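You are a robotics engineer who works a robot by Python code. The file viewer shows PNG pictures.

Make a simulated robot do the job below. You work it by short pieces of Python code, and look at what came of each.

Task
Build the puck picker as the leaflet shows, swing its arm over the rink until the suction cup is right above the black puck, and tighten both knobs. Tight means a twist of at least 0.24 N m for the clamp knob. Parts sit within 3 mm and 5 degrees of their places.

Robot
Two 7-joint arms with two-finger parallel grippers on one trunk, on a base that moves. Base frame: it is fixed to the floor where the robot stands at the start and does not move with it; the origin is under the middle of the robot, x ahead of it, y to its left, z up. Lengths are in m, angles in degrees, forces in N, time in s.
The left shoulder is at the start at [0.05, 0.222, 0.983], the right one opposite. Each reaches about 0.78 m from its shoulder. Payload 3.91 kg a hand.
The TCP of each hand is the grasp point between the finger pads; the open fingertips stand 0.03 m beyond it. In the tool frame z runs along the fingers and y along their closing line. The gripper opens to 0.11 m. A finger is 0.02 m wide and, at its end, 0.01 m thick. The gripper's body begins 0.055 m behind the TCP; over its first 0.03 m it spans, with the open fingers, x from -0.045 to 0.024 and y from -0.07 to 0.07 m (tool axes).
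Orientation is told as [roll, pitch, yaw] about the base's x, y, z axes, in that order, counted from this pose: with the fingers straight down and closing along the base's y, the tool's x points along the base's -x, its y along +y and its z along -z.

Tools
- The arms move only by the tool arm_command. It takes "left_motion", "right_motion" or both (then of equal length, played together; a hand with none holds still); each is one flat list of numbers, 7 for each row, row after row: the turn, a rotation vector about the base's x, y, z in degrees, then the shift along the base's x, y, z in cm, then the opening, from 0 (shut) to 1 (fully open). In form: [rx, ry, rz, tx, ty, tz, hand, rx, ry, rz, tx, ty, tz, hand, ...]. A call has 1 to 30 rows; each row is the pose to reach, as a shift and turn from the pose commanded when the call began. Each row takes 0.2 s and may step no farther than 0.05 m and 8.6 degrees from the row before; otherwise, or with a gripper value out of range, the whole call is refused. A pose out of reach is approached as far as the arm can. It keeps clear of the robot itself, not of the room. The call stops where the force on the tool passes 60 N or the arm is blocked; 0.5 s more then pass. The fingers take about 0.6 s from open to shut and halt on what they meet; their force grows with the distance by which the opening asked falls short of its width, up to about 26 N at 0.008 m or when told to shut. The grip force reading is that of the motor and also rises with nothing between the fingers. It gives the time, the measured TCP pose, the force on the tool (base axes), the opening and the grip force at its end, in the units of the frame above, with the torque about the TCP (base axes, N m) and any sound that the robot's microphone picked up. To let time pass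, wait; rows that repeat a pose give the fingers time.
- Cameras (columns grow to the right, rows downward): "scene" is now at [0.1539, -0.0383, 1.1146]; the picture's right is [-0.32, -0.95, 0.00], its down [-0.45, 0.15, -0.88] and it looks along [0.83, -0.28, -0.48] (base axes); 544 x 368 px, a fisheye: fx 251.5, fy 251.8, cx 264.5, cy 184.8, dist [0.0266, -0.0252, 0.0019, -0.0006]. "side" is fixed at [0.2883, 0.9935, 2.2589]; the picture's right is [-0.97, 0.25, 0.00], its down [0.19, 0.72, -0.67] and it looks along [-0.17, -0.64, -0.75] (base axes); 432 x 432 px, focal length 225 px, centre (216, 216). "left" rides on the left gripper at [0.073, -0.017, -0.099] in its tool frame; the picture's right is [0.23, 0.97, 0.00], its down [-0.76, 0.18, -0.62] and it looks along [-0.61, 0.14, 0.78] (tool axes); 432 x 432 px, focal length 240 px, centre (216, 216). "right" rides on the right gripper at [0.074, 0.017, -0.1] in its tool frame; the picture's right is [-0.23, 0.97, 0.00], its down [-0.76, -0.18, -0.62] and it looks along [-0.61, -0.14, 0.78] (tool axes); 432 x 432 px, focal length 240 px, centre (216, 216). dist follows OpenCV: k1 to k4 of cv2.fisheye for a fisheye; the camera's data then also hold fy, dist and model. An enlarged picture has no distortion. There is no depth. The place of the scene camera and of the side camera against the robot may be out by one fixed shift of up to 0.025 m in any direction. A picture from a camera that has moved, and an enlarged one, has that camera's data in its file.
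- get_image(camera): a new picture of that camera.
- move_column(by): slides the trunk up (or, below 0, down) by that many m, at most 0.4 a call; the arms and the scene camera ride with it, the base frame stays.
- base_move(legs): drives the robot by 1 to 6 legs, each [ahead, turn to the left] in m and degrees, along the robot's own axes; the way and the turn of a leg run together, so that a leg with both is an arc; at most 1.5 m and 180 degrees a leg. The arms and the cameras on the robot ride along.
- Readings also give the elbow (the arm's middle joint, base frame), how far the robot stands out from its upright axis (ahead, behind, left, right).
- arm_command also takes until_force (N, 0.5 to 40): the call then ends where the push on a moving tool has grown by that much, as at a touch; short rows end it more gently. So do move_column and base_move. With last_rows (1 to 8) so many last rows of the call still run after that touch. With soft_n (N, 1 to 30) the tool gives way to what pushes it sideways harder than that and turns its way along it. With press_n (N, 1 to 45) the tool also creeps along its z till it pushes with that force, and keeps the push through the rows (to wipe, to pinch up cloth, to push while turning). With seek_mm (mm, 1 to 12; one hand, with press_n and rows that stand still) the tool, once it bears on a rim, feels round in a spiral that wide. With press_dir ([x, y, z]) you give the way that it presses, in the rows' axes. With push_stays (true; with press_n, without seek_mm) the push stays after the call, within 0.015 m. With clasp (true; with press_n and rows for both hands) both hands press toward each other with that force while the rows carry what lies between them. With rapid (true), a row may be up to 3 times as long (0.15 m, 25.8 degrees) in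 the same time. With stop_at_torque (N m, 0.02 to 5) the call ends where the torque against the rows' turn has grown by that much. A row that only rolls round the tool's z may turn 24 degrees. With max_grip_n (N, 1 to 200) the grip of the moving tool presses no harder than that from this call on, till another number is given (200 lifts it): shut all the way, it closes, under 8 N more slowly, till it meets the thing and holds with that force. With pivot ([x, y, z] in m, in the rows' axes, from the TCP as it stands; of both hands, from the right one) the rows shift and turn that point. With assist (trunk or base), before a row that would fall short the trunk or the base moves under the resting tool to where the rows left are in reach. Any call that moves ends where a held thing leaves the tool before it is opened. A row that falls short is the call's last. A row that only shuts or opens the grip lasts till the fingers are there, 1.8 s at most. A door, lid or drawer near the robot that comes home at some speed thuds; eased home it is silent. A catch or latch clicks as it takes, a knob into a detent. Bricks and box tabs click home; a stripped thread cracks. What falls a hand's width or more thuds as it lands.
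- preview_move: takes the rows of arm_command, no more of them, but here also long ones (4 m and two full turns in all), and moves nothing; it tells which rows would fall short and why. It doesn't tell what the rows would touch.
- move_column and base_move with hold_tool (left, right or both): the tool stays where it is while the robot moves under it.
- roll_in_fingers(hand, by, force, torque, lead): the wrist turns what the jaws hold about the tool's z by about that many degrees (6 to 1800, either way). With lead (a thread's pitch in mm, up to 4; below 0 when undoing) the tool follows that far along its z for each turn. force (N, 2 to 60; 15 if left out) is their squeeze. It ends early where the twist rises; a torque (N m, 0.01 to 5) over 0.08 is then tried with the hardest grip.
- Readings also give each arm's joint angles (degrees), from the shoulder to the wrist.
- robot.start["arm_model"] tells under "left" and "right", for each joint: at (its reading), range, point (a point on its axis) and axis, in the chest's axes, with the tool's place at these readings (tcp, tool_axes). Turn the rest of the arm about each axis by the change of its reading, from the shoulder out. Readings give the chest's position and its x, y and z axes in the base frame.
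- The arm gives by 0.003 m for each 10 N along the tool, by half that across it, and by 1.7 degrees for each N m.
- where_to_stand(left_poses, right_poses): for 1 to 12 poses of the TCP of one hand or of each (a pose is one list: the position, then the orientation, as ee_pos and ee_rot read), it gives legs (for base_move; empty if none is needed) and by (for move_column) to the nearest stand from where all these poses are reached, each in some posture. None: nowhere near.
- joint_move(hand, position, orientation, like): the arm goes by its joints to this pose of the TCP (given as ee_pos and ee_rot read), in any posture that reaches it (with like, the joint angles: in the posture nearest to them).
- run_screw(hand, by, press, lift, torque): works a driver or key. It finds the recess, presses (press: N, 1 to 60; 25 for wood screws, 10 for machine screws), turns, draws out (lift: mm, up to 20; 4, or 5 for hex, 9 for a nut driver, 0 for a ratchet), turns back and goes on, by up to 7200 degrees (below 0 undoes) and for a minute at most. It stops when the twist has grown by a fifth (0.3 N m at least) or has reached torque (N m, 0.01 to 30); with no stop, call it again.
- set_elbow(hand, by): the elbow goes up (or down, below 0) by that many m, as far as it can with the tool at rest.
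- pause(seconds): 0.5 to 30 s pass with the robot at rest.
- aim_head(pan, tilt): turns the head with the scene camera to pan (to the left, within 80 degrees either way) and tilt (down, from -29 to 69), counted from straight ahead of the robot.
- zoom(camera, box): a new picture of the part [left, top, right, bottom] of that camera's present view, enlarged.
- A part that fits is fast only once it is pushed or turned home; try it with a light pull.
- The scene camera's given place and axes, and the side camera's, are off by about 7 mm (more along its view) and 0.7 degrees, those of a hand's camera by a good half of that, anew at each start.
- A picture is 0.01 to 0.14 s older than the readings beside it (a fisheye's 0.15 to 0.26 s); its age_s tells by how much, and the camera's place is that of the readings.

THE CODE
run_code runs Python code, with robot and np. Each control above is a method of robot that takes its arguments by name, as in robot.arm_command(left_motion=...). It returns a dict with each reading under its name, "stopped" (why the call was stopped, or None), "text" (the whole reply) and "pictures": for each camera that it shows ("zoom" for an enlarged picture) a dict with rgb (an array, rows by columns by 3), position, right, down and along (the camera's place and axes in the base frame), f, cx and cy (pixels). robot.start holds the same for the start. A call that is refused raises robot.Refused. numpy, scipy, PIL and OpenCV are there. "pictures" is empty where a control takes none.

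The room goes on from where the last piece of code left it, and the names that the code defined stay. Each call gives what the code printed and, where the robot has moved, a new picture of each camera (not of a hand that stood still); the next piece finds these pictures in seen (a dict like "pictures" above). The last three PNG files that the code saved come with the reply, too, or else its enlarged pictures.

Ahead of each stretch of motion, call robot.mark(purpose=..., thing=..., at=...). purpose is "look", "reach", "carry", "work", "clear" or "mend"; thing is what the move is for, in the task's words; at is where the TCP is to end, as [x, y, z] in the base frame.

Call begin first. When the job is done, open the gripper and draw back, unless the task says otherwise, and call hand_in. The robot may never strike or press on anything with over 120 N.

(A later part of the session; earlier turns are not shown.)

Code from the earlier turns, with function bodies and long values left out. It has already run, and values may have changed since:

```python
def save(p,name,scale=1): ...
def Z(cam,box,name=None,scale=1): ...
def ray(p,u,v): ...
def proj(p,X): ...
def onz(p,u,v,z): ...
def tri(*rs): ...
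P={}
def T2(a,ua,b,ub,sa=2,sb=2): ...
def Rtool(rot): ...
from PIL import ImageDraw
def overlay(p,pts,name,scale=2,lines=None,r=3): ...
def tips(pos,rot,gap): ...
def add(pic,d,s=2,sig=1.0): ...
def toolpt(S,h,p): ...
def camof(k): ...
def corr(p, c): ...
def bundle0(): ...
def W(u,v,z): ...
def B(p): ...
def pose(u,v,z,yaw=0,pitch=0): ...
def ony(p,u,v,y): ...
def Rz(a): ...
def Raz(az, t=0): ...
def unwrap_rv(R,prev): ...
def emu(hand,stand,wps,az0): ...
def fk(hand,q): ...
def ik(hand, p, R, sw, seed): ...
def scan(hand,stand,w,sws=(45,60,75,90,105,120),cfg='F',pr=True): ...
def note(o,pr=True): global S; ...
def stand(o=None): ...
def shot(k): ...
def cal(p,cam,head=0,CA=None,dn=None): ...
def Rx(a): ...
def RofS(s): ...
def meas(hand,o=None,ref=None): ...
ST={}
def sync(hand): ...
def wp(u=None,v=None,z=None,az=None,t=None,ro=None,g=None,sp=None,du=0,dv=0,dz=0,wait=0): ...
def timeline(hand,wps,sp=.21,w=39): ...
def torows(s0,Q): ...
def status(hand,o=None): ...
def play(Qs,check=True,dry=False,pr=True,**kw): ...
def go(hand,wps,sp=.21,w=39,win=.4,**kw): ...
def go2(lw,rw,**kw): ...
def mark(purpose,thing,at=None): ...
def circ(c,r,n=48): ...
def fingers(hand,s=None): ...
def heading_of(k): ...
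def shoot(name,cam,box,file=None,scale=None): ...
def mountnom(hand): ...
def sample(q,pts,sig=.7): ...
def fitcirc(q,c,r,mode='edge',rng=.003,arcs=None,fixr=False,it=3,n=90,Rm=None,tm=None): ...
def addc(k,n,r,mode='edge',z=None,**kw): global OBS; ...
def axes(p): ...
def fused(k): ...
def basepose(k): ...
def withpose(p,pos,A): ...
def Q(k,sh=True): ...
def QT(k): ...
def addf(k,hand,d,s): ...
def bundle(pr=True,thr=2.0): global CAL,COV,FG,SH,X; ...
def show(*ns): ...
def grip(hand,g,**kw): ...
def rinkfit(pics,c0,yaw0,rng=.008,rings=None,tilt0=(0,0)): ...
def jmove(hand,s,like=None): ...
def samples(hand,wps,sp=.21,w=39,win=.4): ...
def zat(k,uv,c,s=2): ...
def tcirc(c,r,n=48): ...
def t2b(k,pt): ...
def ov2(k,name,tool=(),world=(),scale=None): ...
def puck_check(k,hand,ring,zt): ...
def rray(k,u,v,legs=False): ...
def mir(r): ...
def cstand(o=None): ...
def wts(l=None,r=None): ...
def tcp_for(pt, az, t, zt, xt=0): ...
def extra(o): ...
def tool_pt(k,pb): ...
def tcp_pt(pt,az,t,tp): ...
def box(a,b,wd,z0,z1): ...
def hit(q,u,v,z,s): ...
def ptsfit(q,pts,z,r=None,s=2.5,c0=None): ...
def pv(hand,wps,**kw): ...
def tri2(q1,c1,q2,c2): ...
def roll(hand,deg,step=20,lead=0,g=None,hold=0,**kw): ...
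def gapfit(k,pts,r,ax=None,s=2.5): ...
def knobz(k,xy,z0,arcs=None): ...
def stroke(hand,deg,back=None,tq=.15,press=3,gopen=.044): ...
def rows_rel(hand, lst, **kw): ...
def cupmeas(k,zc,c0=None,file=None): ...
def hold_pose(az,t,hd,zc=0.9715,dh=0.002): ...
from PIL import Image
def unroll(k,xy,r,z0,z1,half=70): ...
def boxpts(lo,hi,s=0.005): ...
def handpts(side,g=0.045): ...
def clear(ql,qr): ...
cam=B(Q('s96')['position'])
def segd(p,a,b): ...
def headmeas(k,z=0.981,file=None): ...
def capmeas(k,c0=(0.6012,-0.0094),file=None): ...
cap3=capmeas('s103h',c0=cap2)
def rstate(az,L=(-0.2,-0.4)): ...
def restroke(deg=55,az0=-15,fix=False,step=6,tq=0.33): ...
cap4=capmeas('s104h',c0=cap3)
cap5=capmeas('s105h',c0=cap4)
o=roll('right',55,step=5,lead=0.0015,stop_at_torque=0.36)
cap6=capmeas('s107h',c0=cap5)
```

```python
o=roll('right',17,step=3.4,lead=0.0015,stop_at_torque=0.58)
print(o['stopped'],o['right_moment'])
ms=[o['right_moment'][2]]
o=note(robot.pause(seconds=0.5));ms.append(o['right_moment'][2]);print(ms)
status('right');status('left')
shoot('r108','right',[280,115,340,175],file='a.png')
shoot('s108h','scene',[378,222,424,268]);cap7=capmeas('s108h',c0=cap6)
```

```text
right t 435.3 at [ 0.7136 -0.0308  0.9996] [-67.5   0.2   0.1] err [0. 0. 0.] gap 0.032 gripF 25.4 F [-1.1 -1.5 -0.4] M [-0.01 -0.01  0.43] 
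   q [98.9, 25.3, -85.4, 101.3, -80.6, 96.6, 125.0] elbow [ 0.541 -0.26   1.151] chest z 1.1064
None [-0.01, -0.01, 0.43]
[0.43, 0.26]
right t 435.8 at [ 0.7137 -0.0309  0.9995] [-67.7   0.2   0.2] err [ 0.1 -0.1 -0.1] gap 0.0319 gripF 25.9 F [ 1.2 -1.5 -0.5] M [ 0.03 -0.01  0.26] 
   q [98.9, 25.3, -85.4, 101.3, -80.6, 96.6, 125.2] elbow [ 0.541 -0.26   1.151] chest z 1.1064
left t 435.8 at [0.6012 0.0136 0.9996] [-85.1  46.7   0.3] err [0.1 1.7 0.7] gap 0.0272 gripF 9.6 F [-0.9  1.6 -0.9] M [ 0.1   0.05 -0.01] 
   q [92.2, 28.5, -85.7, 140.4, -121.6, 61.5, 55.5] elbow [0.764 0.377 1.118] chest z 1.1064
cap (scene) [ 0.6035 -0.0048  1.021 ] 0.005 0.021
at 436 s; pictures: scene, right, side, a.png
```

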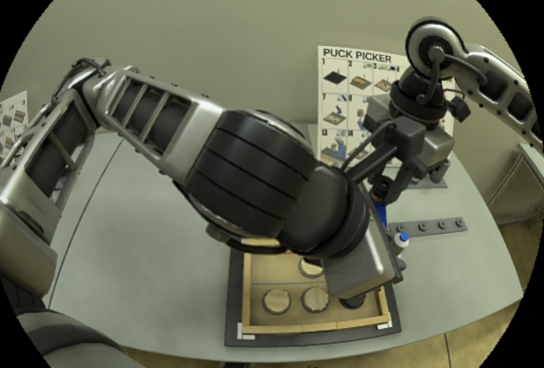

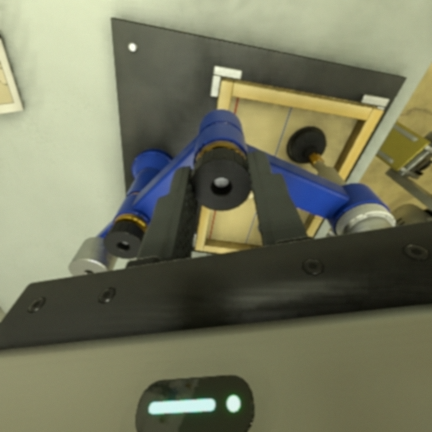

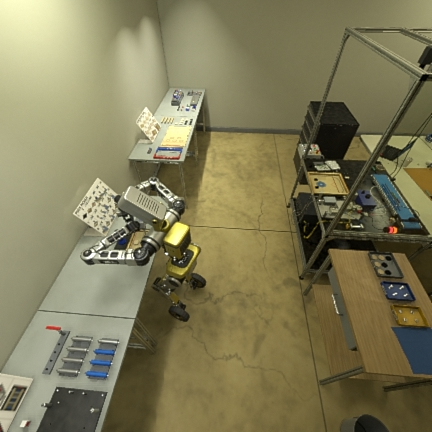

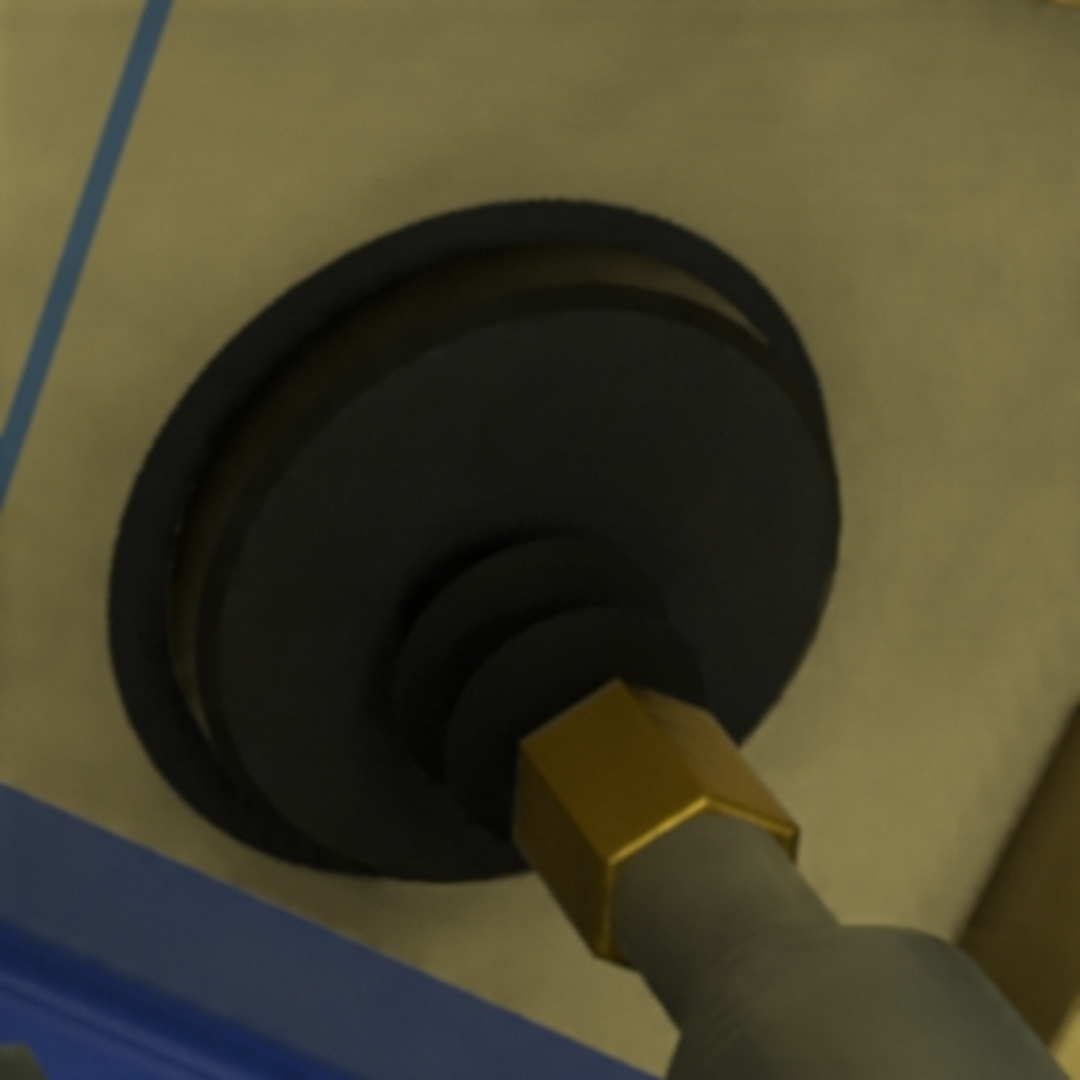

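```python
mark('clear','elbow knob and quill',(0.6011,0.0119,0.9985))
l0=ST['left'].copy();l1=l0.copy();l1[2]-=0.0005;l2=l1.copy();l2[6]=0.051
r1=ST['right'].copy();r1[6]=0.05
o=play({'left':np.array([l1,l2,l2]),'right':np.array([r1,r1,r1])})
shoot('r109','right',[280,115,340,175],file='a.png')
shoot('s109h','scene',[378,222,424,268]);cap8=capmeas('s109h',c0=cap7)
shoot('l109z','left',[160,130,280,250],file='b.png')
```

```text
left t 436.9 at [0.6013 0.0124 0.9999] [-85.1  46.8   0.4] err [0.2 0.4 1.5] gap 0.0511 gripF 0.2 F [ 0.   0.2 -0.5] M [-0.02 -0.01  0.04] 
   q [92.0, 28.5, -85.9, 140.4, -122.0, 61.5, 55.6] elbow [0.765 0.38  1.117] chest z 1.1064
right t 436.9 at [ 0.7137 -0.0309  0.9996] [-68.2   0.2   0.2] err [ 0.1 -0.1  0. ] gap 0.0497 gripF 0.0 F [-0.2  0.6  0.2] M [0.04 0.03 0.05] 
   q [98.9, 25.2, -85.4, 101.3, -80.6, 96.5, 125.8] elbow [ 0.541 -0.26   1.151] chest z 1.1064
cap (scene) [ 0.6039 -0.005   1.021 ] 0.005 0.017
at 437 s; pictures: scene, right, left, side, a.png, b.png
```

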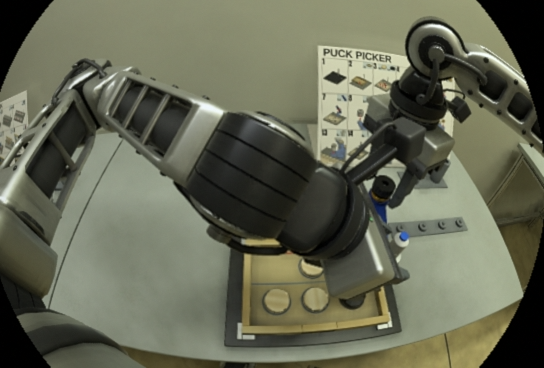

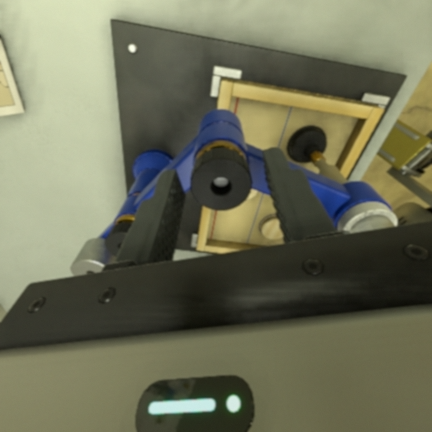

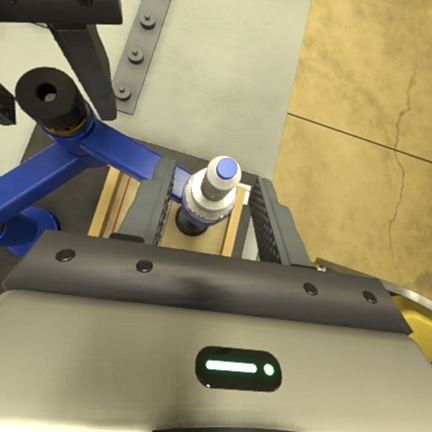

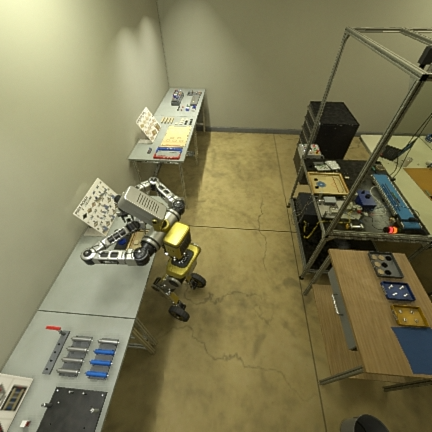

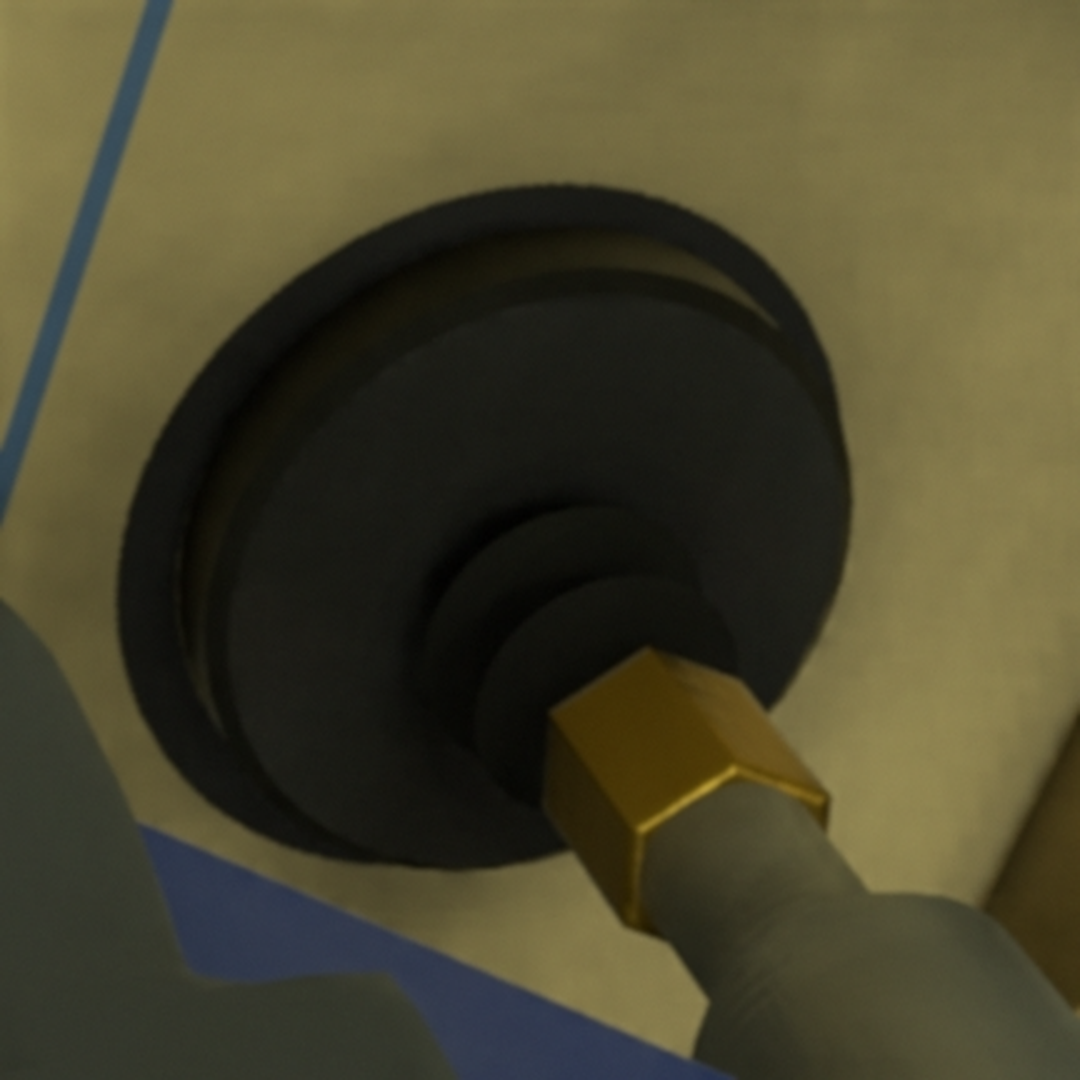

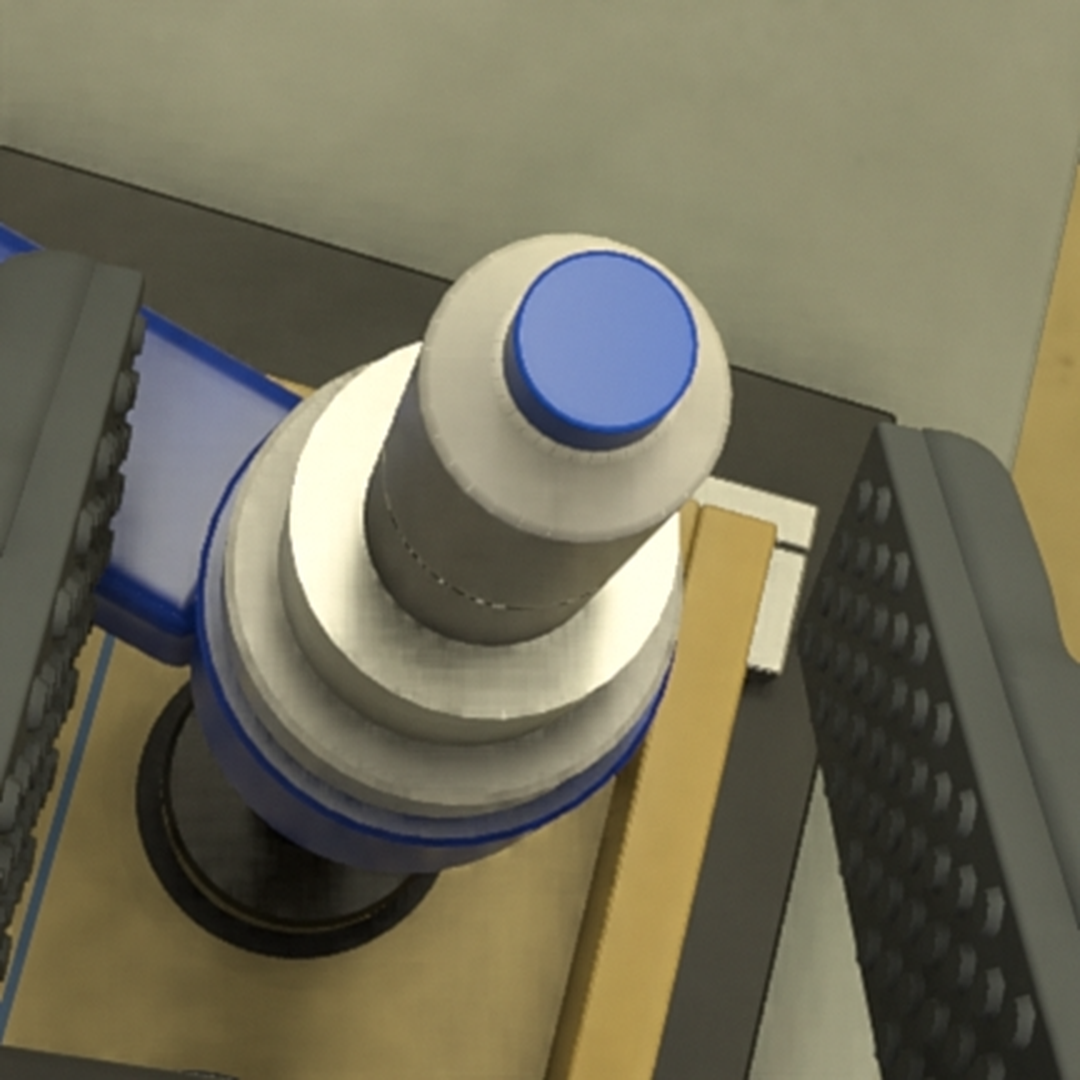

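```python
wpsL=[wp(0.600,0.05,1.027,t=38,sp=.12),wp(0.625,0.125,1.055,t=18),wp(0.70,0.28,1.08,az=-79,t=0,g=0.08)]
Qs=samples('left',wpsL)
cl=[round(clear(q,ST['right']),3) for q in Qs];wc=[round(np.linalg.norm(q[:3]-RofS(q)[:,2]*.19-cam),3) for q in Qs];print(cl,wc)
assert min(cl)>0.015 and min(wc)>0.118
mark('clear','quill',(0.70,0.28,1.08))
o=play({'left':Qs})
shoot('s110','scene',[330,272,376,318])
for zc in (0.829,0.831,0.833): p,c=cupmeas('s110',zc,file='a.png')
shoot('r110','right',[280,115,340,175],file='b.png')
shoot('s110h','scene',[378,222,424,268],file='c.png');capmeas('s110h',c0=cap8)
```

```text
[np.float64(0.027), np.float64(0.033), np.float64(0.036), np.float64(0.039), np.float64(0.043), np.float64(0.055), np.float64(0.077), np.float64(0.104), np.float64(0.13), np.float64(0.15), np.float64(0.159)] [np.float64(0.143), np.float64(0.133), np.float64(0.124), np.float64(0.124), np.float64(0.133), np.float64(0.15), np.float64(0.174), np.float64(0.201), np.float64(0.229), np.float64(0.25), np.float64(0.259)]
left t 439.6 at [0.7021 0.2803 1.0815] [-79.1  -0.2  -0. ] err [2.1 0.3 1.5] gap 0.0802 gripF 0.0 F [-0.8 -0.4  0. ] M [-0.   -0.02  0.02] 
   q [110.6, 63.1, -75.0, 127.6, -60.9, 109.9, 11.2] elbow [0.686 0.549 1.168] chest z 1.1079
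puck [ 0.6045 -0.0049  0.8264] 0.0193 0.019
cup [ 0.603  -0.0041  0.829 ] 0.275 offset mm [-1.4  0.8]
puck [ 0.6045 -0.0049  0.8264] 0.0193 0.019
cup [ 0.6025 -0.0034  0.831 ] 0.233 offset mm [-2.   1.5]
puck [ 0.6045 -0.0049  0.8264] 0.0193 0.019
cup [ 0.6019 -0.0028  0.833 ] 0.216 offset mm [-2.6  2.1]
cap (scene) [ 0.6039 -0.0052  1.021 ] 0.005 0.015
at 440 s; pictures: scene, left, side, a.png, b.png, c.png
```

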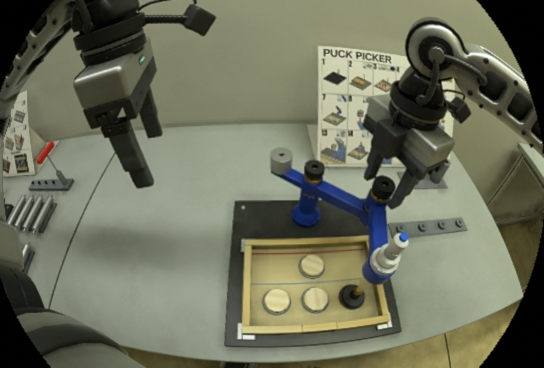

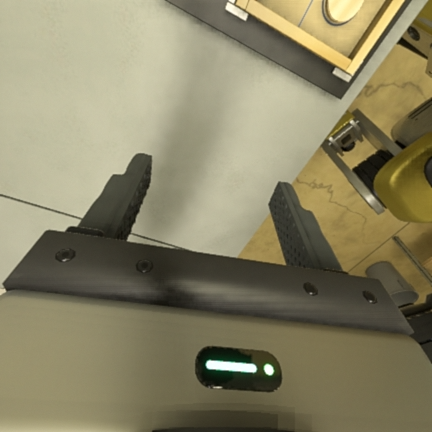

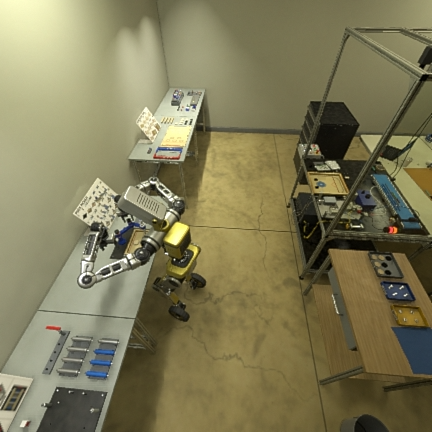

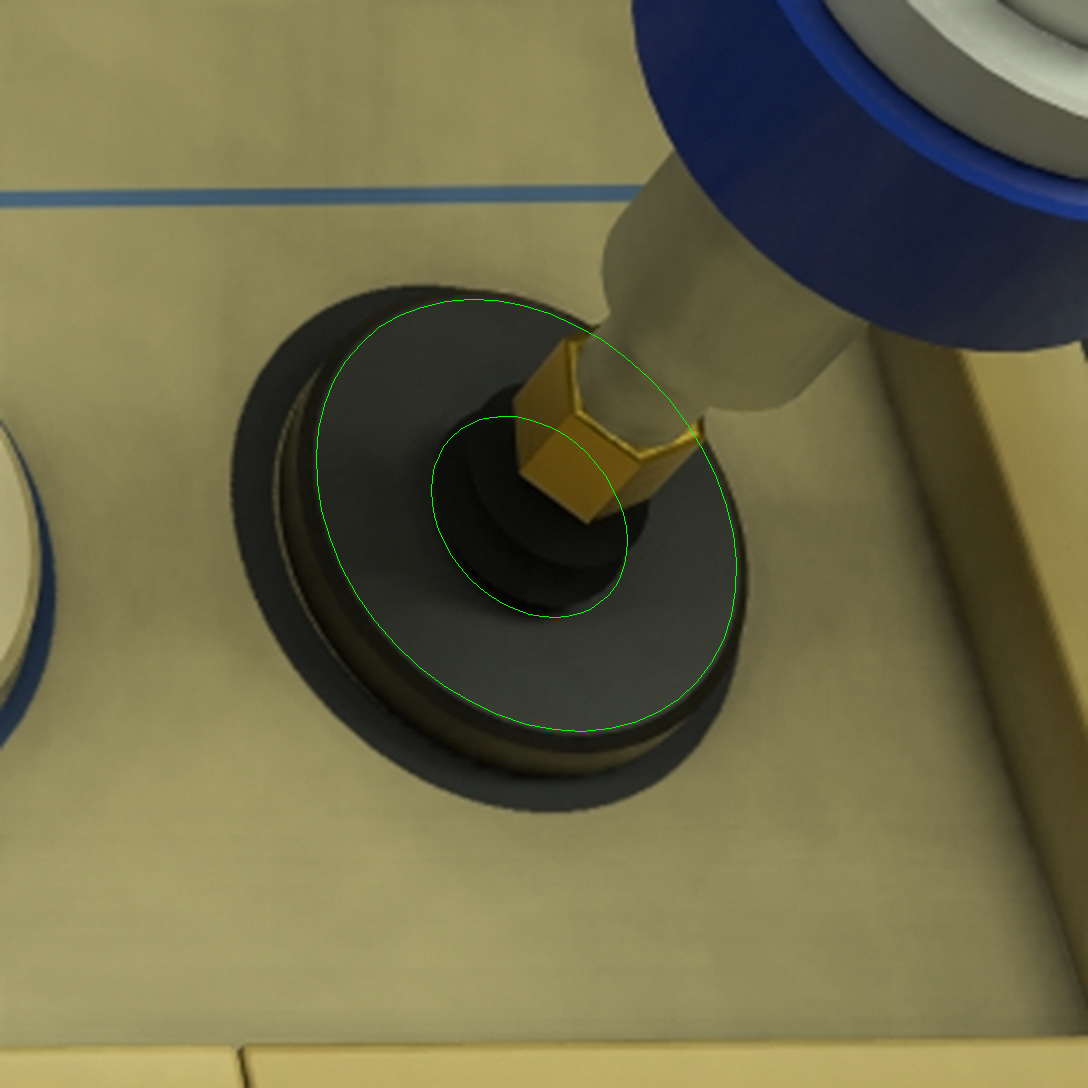

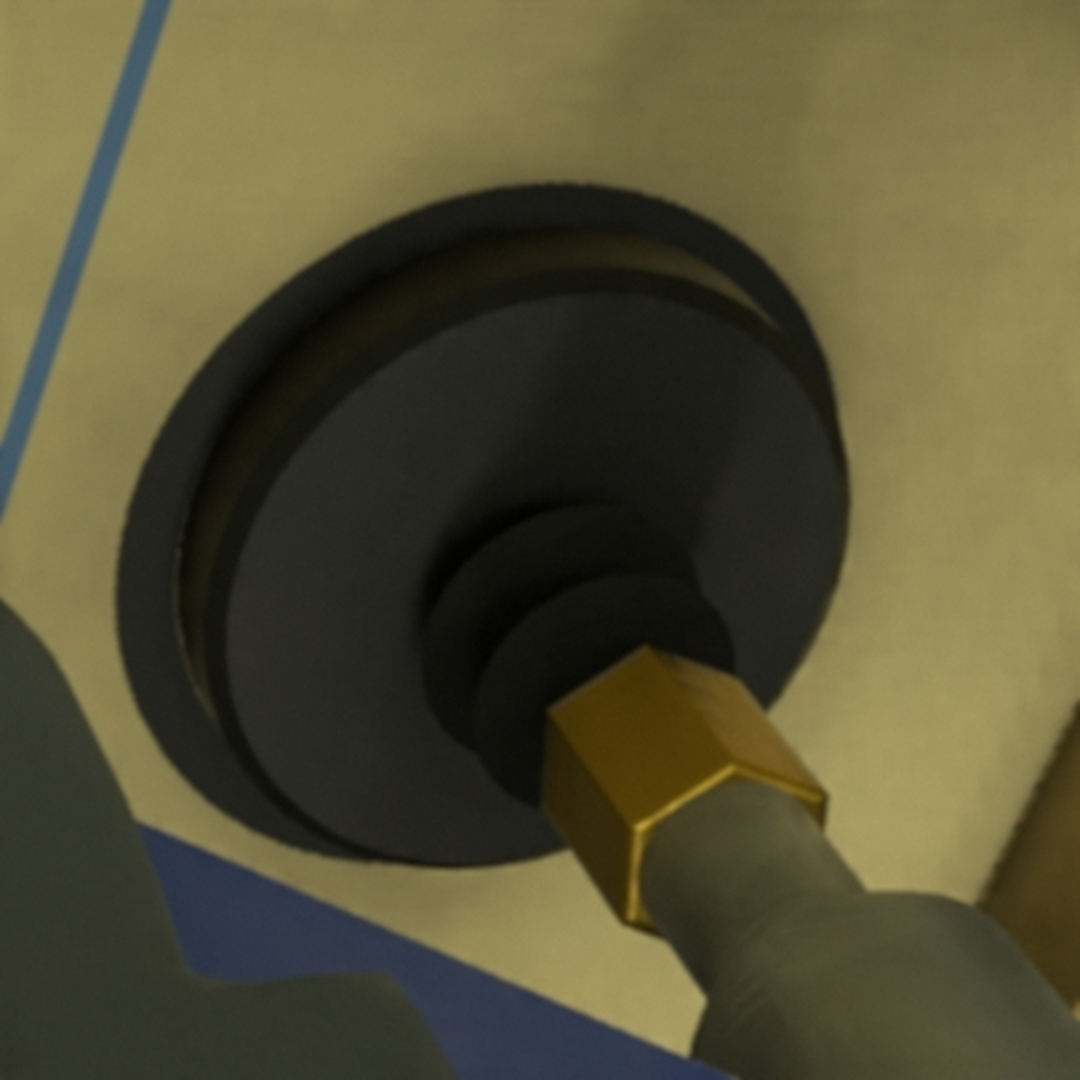

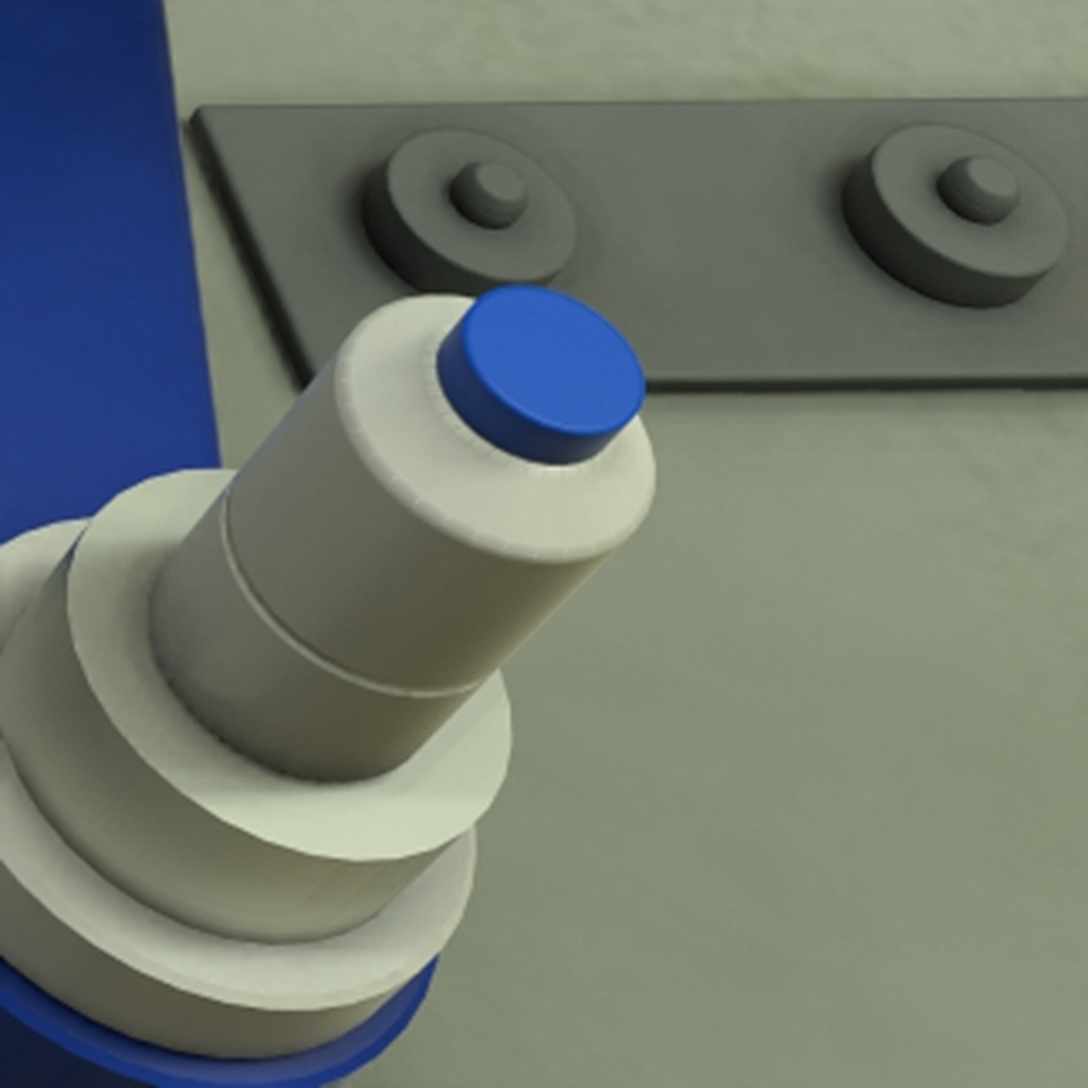

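```python
import copy
def enh(k,file,world=(),g=3.2):
    p=P[k];sc=2 if camof(k)=='scene' else 2.5
    im=Image.fromarray(np.clip(p['rgb'].astype(float)*g,0,255).astype(np.uint8));im=im.resize((int(im.width*sc),int(im.height*sc)),Image.LANCZOS);d=ImageDraw.Draw(im)
    for L in world: d.line([tuple(x) for x in proj(Q(k),L)*sc],fill=(0,255,0))
    im.save(file)
q=Q('r110')
c0=hit(q,530,578,0.8264,2.5)
pk,r,res,e=fitcirc(q,c0,0.0193,'down',.001,arcs=[(-110,60)],fixr=True,it=4);print('puck r-cam',pk,res)
out={}
for zc in (0.829,0.831,0.833,0.835):
    c0=hit(q,560,635,zc,2.5)
    cr,r,res,e=fitcirc(q,c0,0.0085,'down',.001,arcs=[(-80,20)],fixr=True,it=4)
    qs=Q('s110');c1=hit(qs,530,515,zc,2)
    cs,r2,res2,e=fitcirc(qs,c1,0.0085,'up',.001,arcs=[(60,225)],fixr=True,it=4)
    print(zc,'right',((cr-pk)[:2]*1e3).round(1),round(res,2),'scene',((cs-p)[:2]*1e3).round(1),round(res2,2));out[zc]=(cr,cs)
enh('r110','a.png',[circ(pk,.0193),circ(out[0.831][0],.0085)])
enh('s110','b.png',[circ(p,.0193),circ(out[0.831][1],.0085)])
```

```text
puck r-cam [ 0.6039 -0.0041  0.8264] 0.043383309203125914
0.829 right [-1.9  1.6] 0.03 scene [-1.6  1.1] 0.22
0.831 right [-1.   0.9] 0.02 scene [-2.1  1.7] 0.22
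0.833 right [-0.2  0.2] 0.02 scene [-2.6  2.4] 0.25
0.835 right [ 0.7 -0.5] 0.02 scene [-3.2  3.1] 0.27
at 440 s; pictures: a.png, b.png
```

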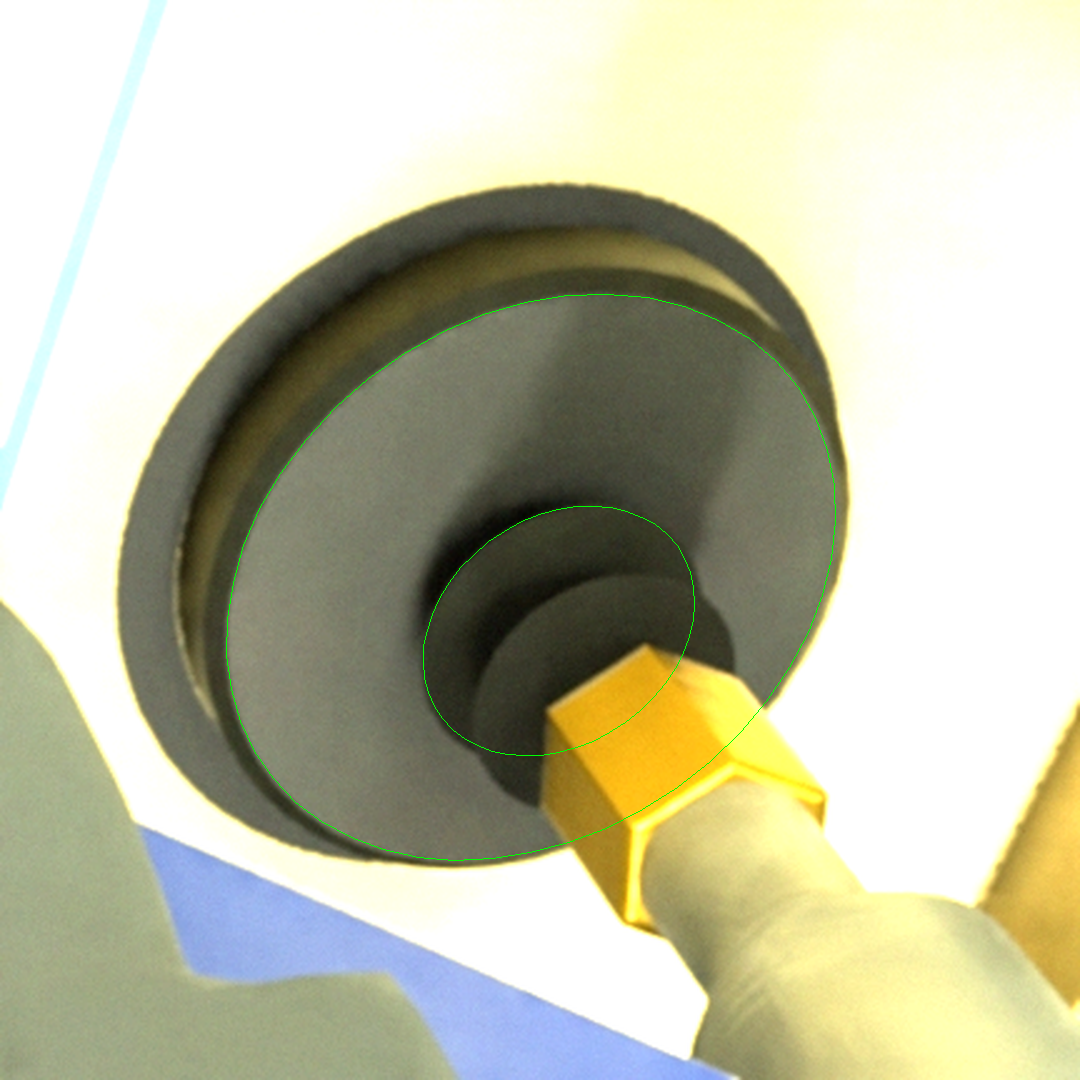

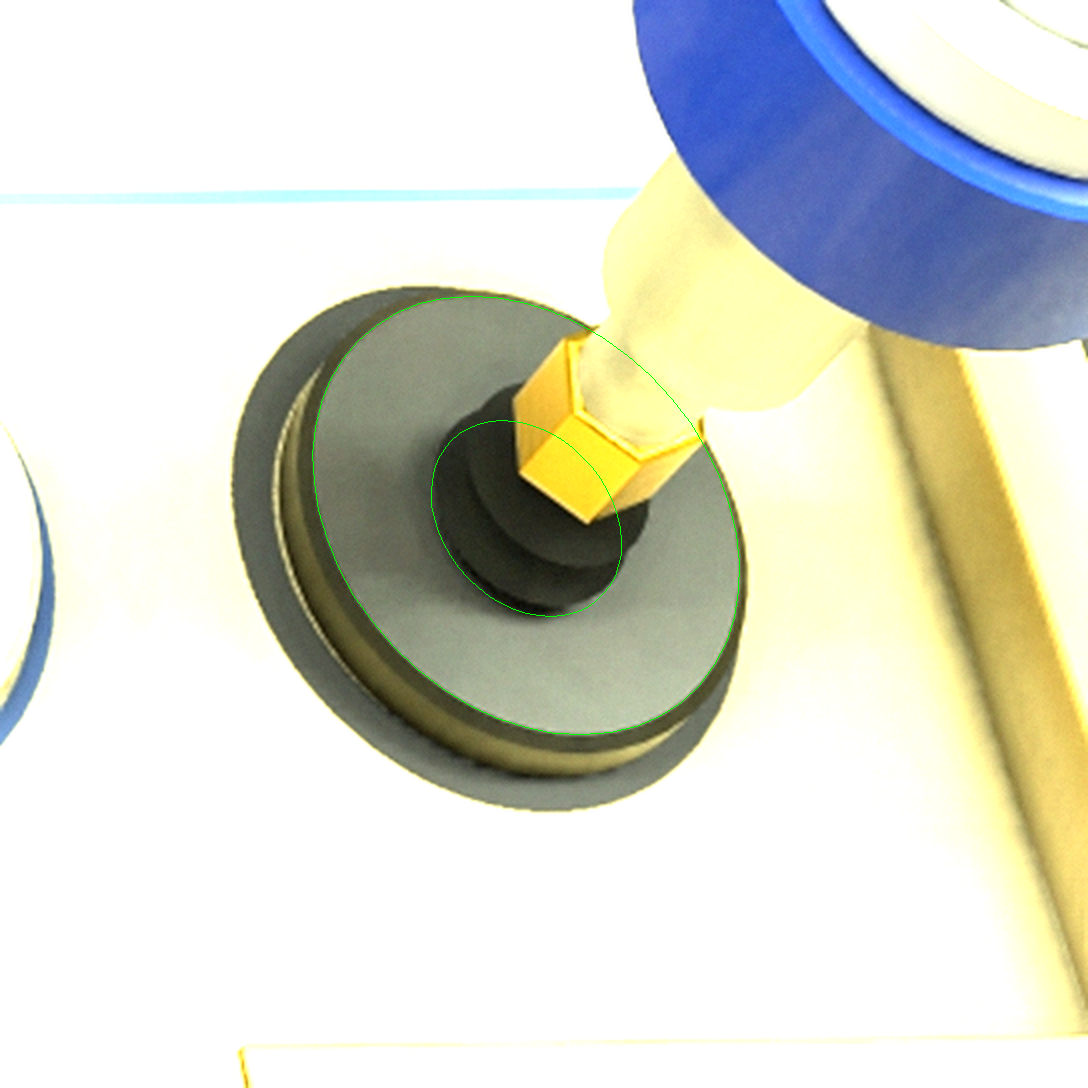

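```python
mark('clear','elbow knob',(0.69,-0.19,1.08))
o=go('right',[wp(dz=0.065,g=0.06),wp(0.69,-0.19,1.08,az=-40,t=0,ro=0,g=0.08)])
shoot('s111','scene',[330,272,376,318]);p,c=cupmeas('s111',0.830)
shoot('s111e','scene',[355,160,415,230]);shoot('s111p','scene',[290,145,340,203])
pzz=knobz('s111p',(0.7834,0.0603),0.953);ez=knobz('s111e',(0.7145,-0.0323),0.9845);print(pzz,ez)
ims=[]
for k,pp in (('s96p',np.array([0.7833,0.0598,0.9534])),('s111p',pzz[0]),('s111e',ez[0]),('s96',np.array([0.7145,-0.0323,0.9852]))):
    im,z=unroll(k,pp[:2],0.016,pp[2]-0.04,pp[2]+0.005);ims.append(im)
n=min(len(i) for i in ims)
im=np.hstack([i[:n] for i in ims]);im=(255*(np.clip(im/ (255 if im.max()>2 else 1),0,1))**0.55).astype(np.uint8)
I=Image.fromarray(im);d=ImageDraw.Draw(I)
for mm in range(0,41,5):
    y=(5+mm)*20
    for x in range(0,1040,260): d.line([(x,y),(x+25,y)],fill=(255,0,0))
    d.text((28,y-5),str(-mm),fill=(255,255,0))
I.save('a.png')
shoot('s111w','scene',[215,135,435,355],file='b.png')
shoot('s111l','scene',[312,40,462,190],file='c.png')
```

```text
right t 441.7 at [ 0.6893 -0.1894  1.0761] [-40.8  -0.1   0.1] err [-0.7  0.6 -3.9] gap 0.0795 gripF 0.0 F [0.5 0.3 0.6] M [-0.    0.01 -0.01] 
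   q [110.2, 46.2, -87.1, 96.3, -73.6, 105.5, 74.1] elbow [ 0.45  -0.325  1.186] chest z 1.1074
puck [ 0.6044 -0.0047  0.8264] 0.0193 0.018
cup [ 0.6026 -0.0036  0.83  ] 0.26 offset mm [-1.8  1.2]
(array([0.7832, 0.0597, 0.9534]), 0.581) (array([ 0.7144, -0.0324,  0.9845]), 0.288)
at 442 s; pictures: scene, right, side, a.png, b.png, c.png
```

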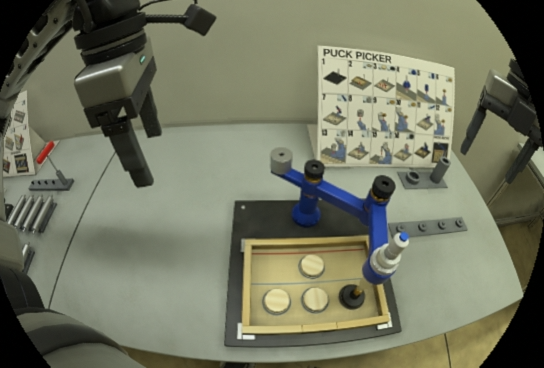

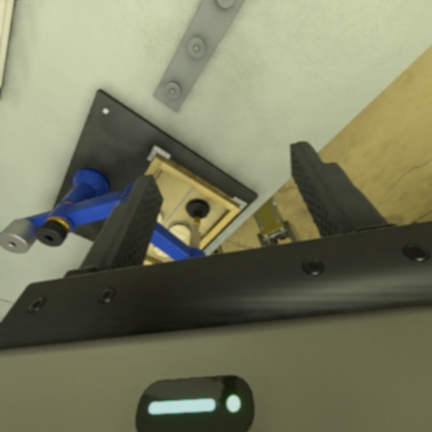

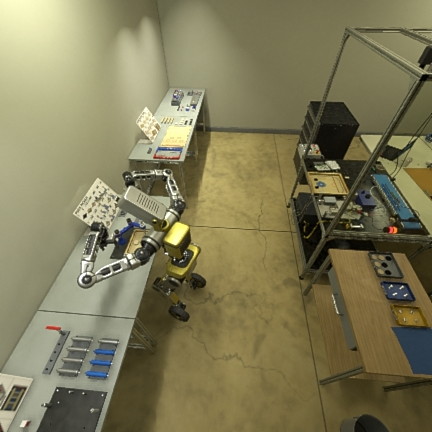

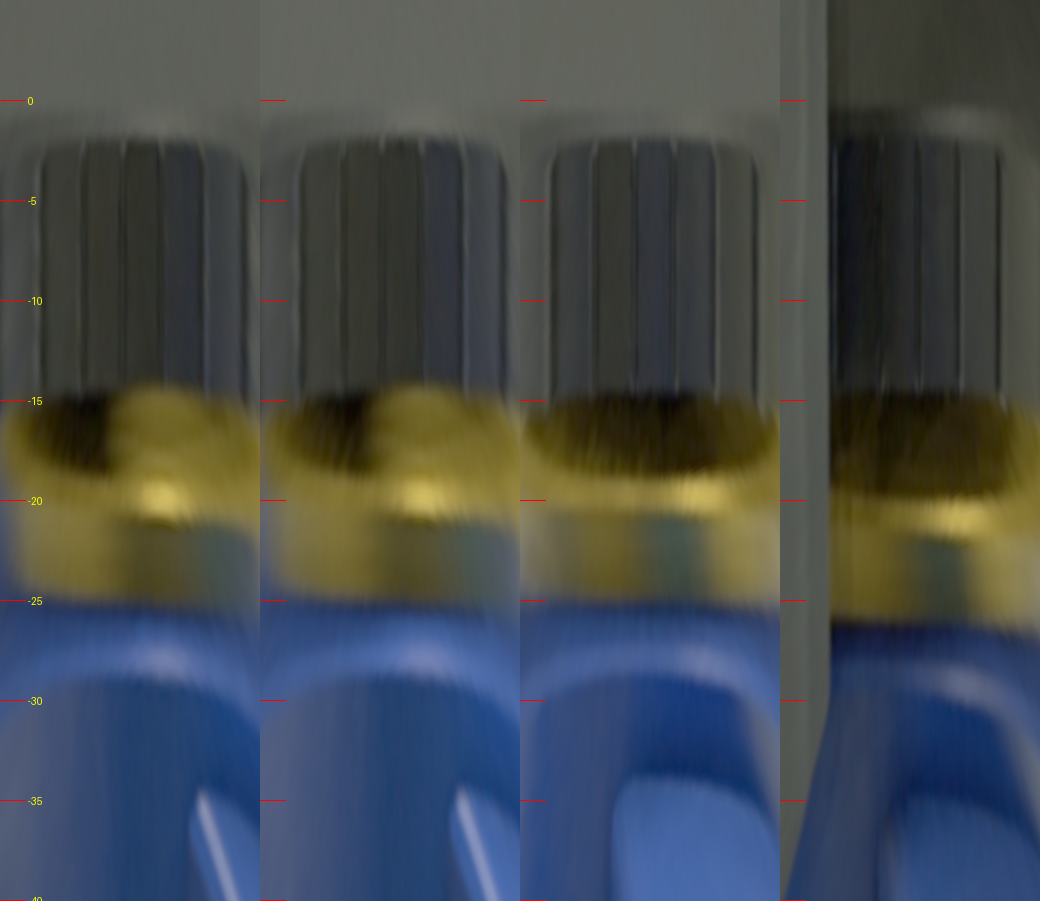

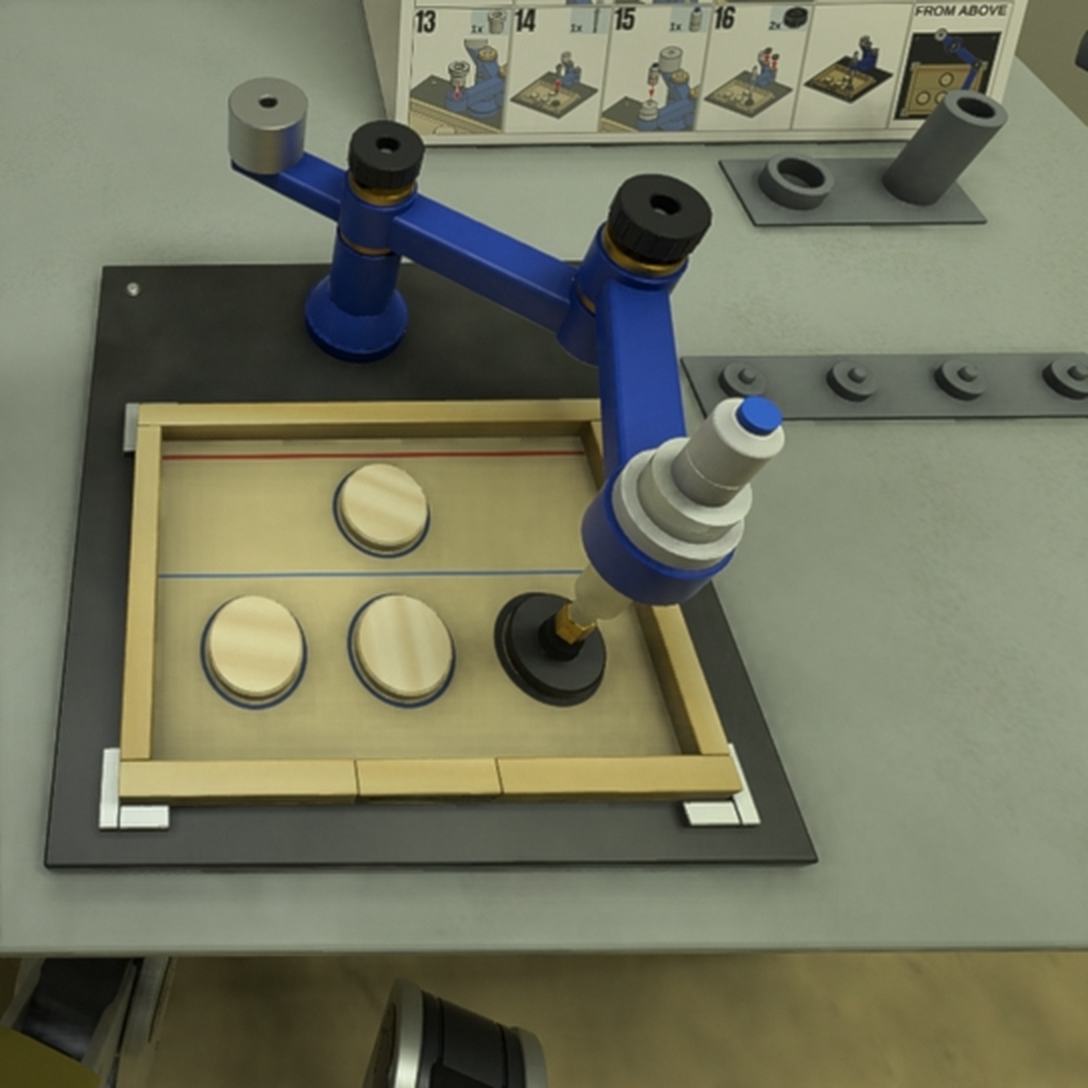

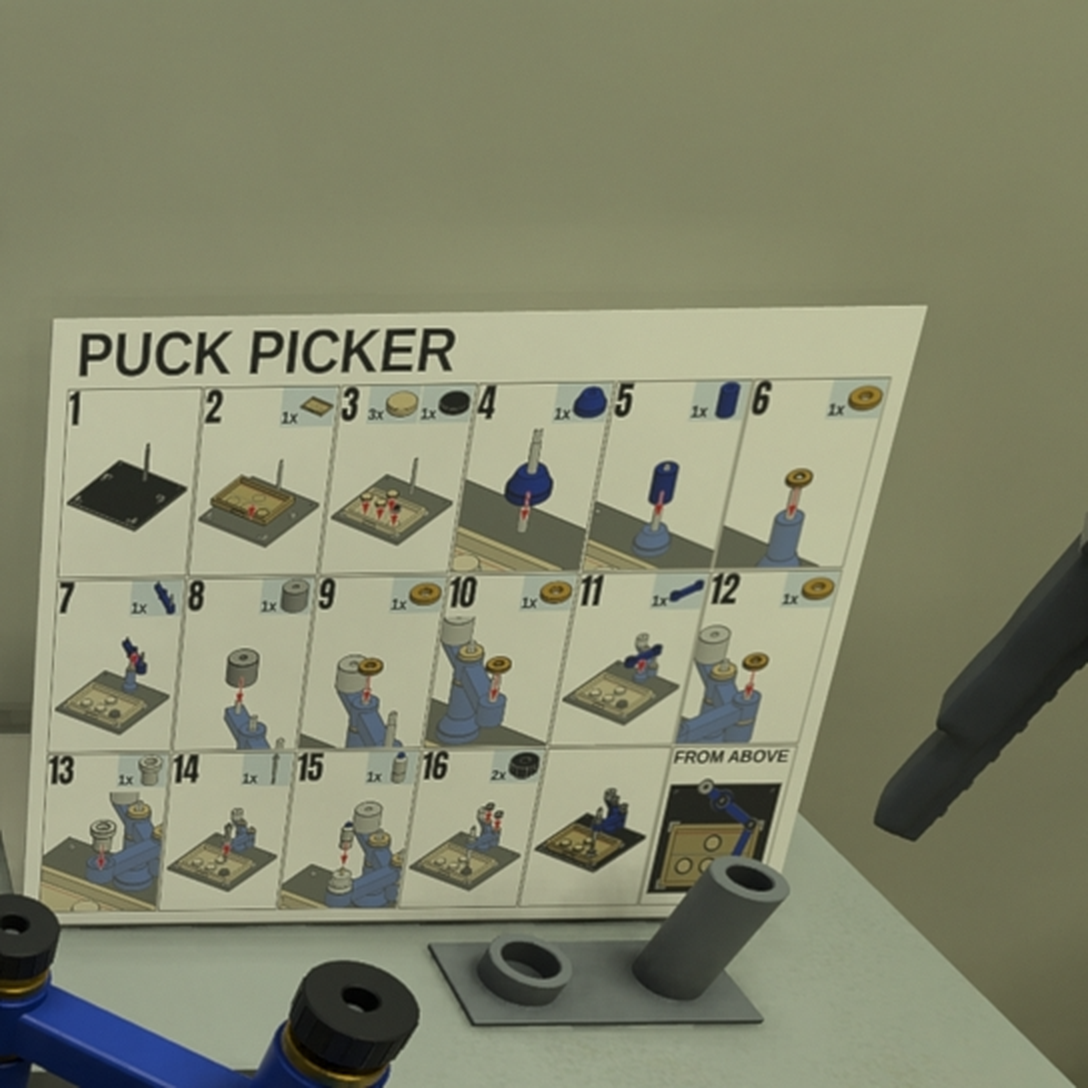

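Request:
hand_in()

```text
Handed in.
```

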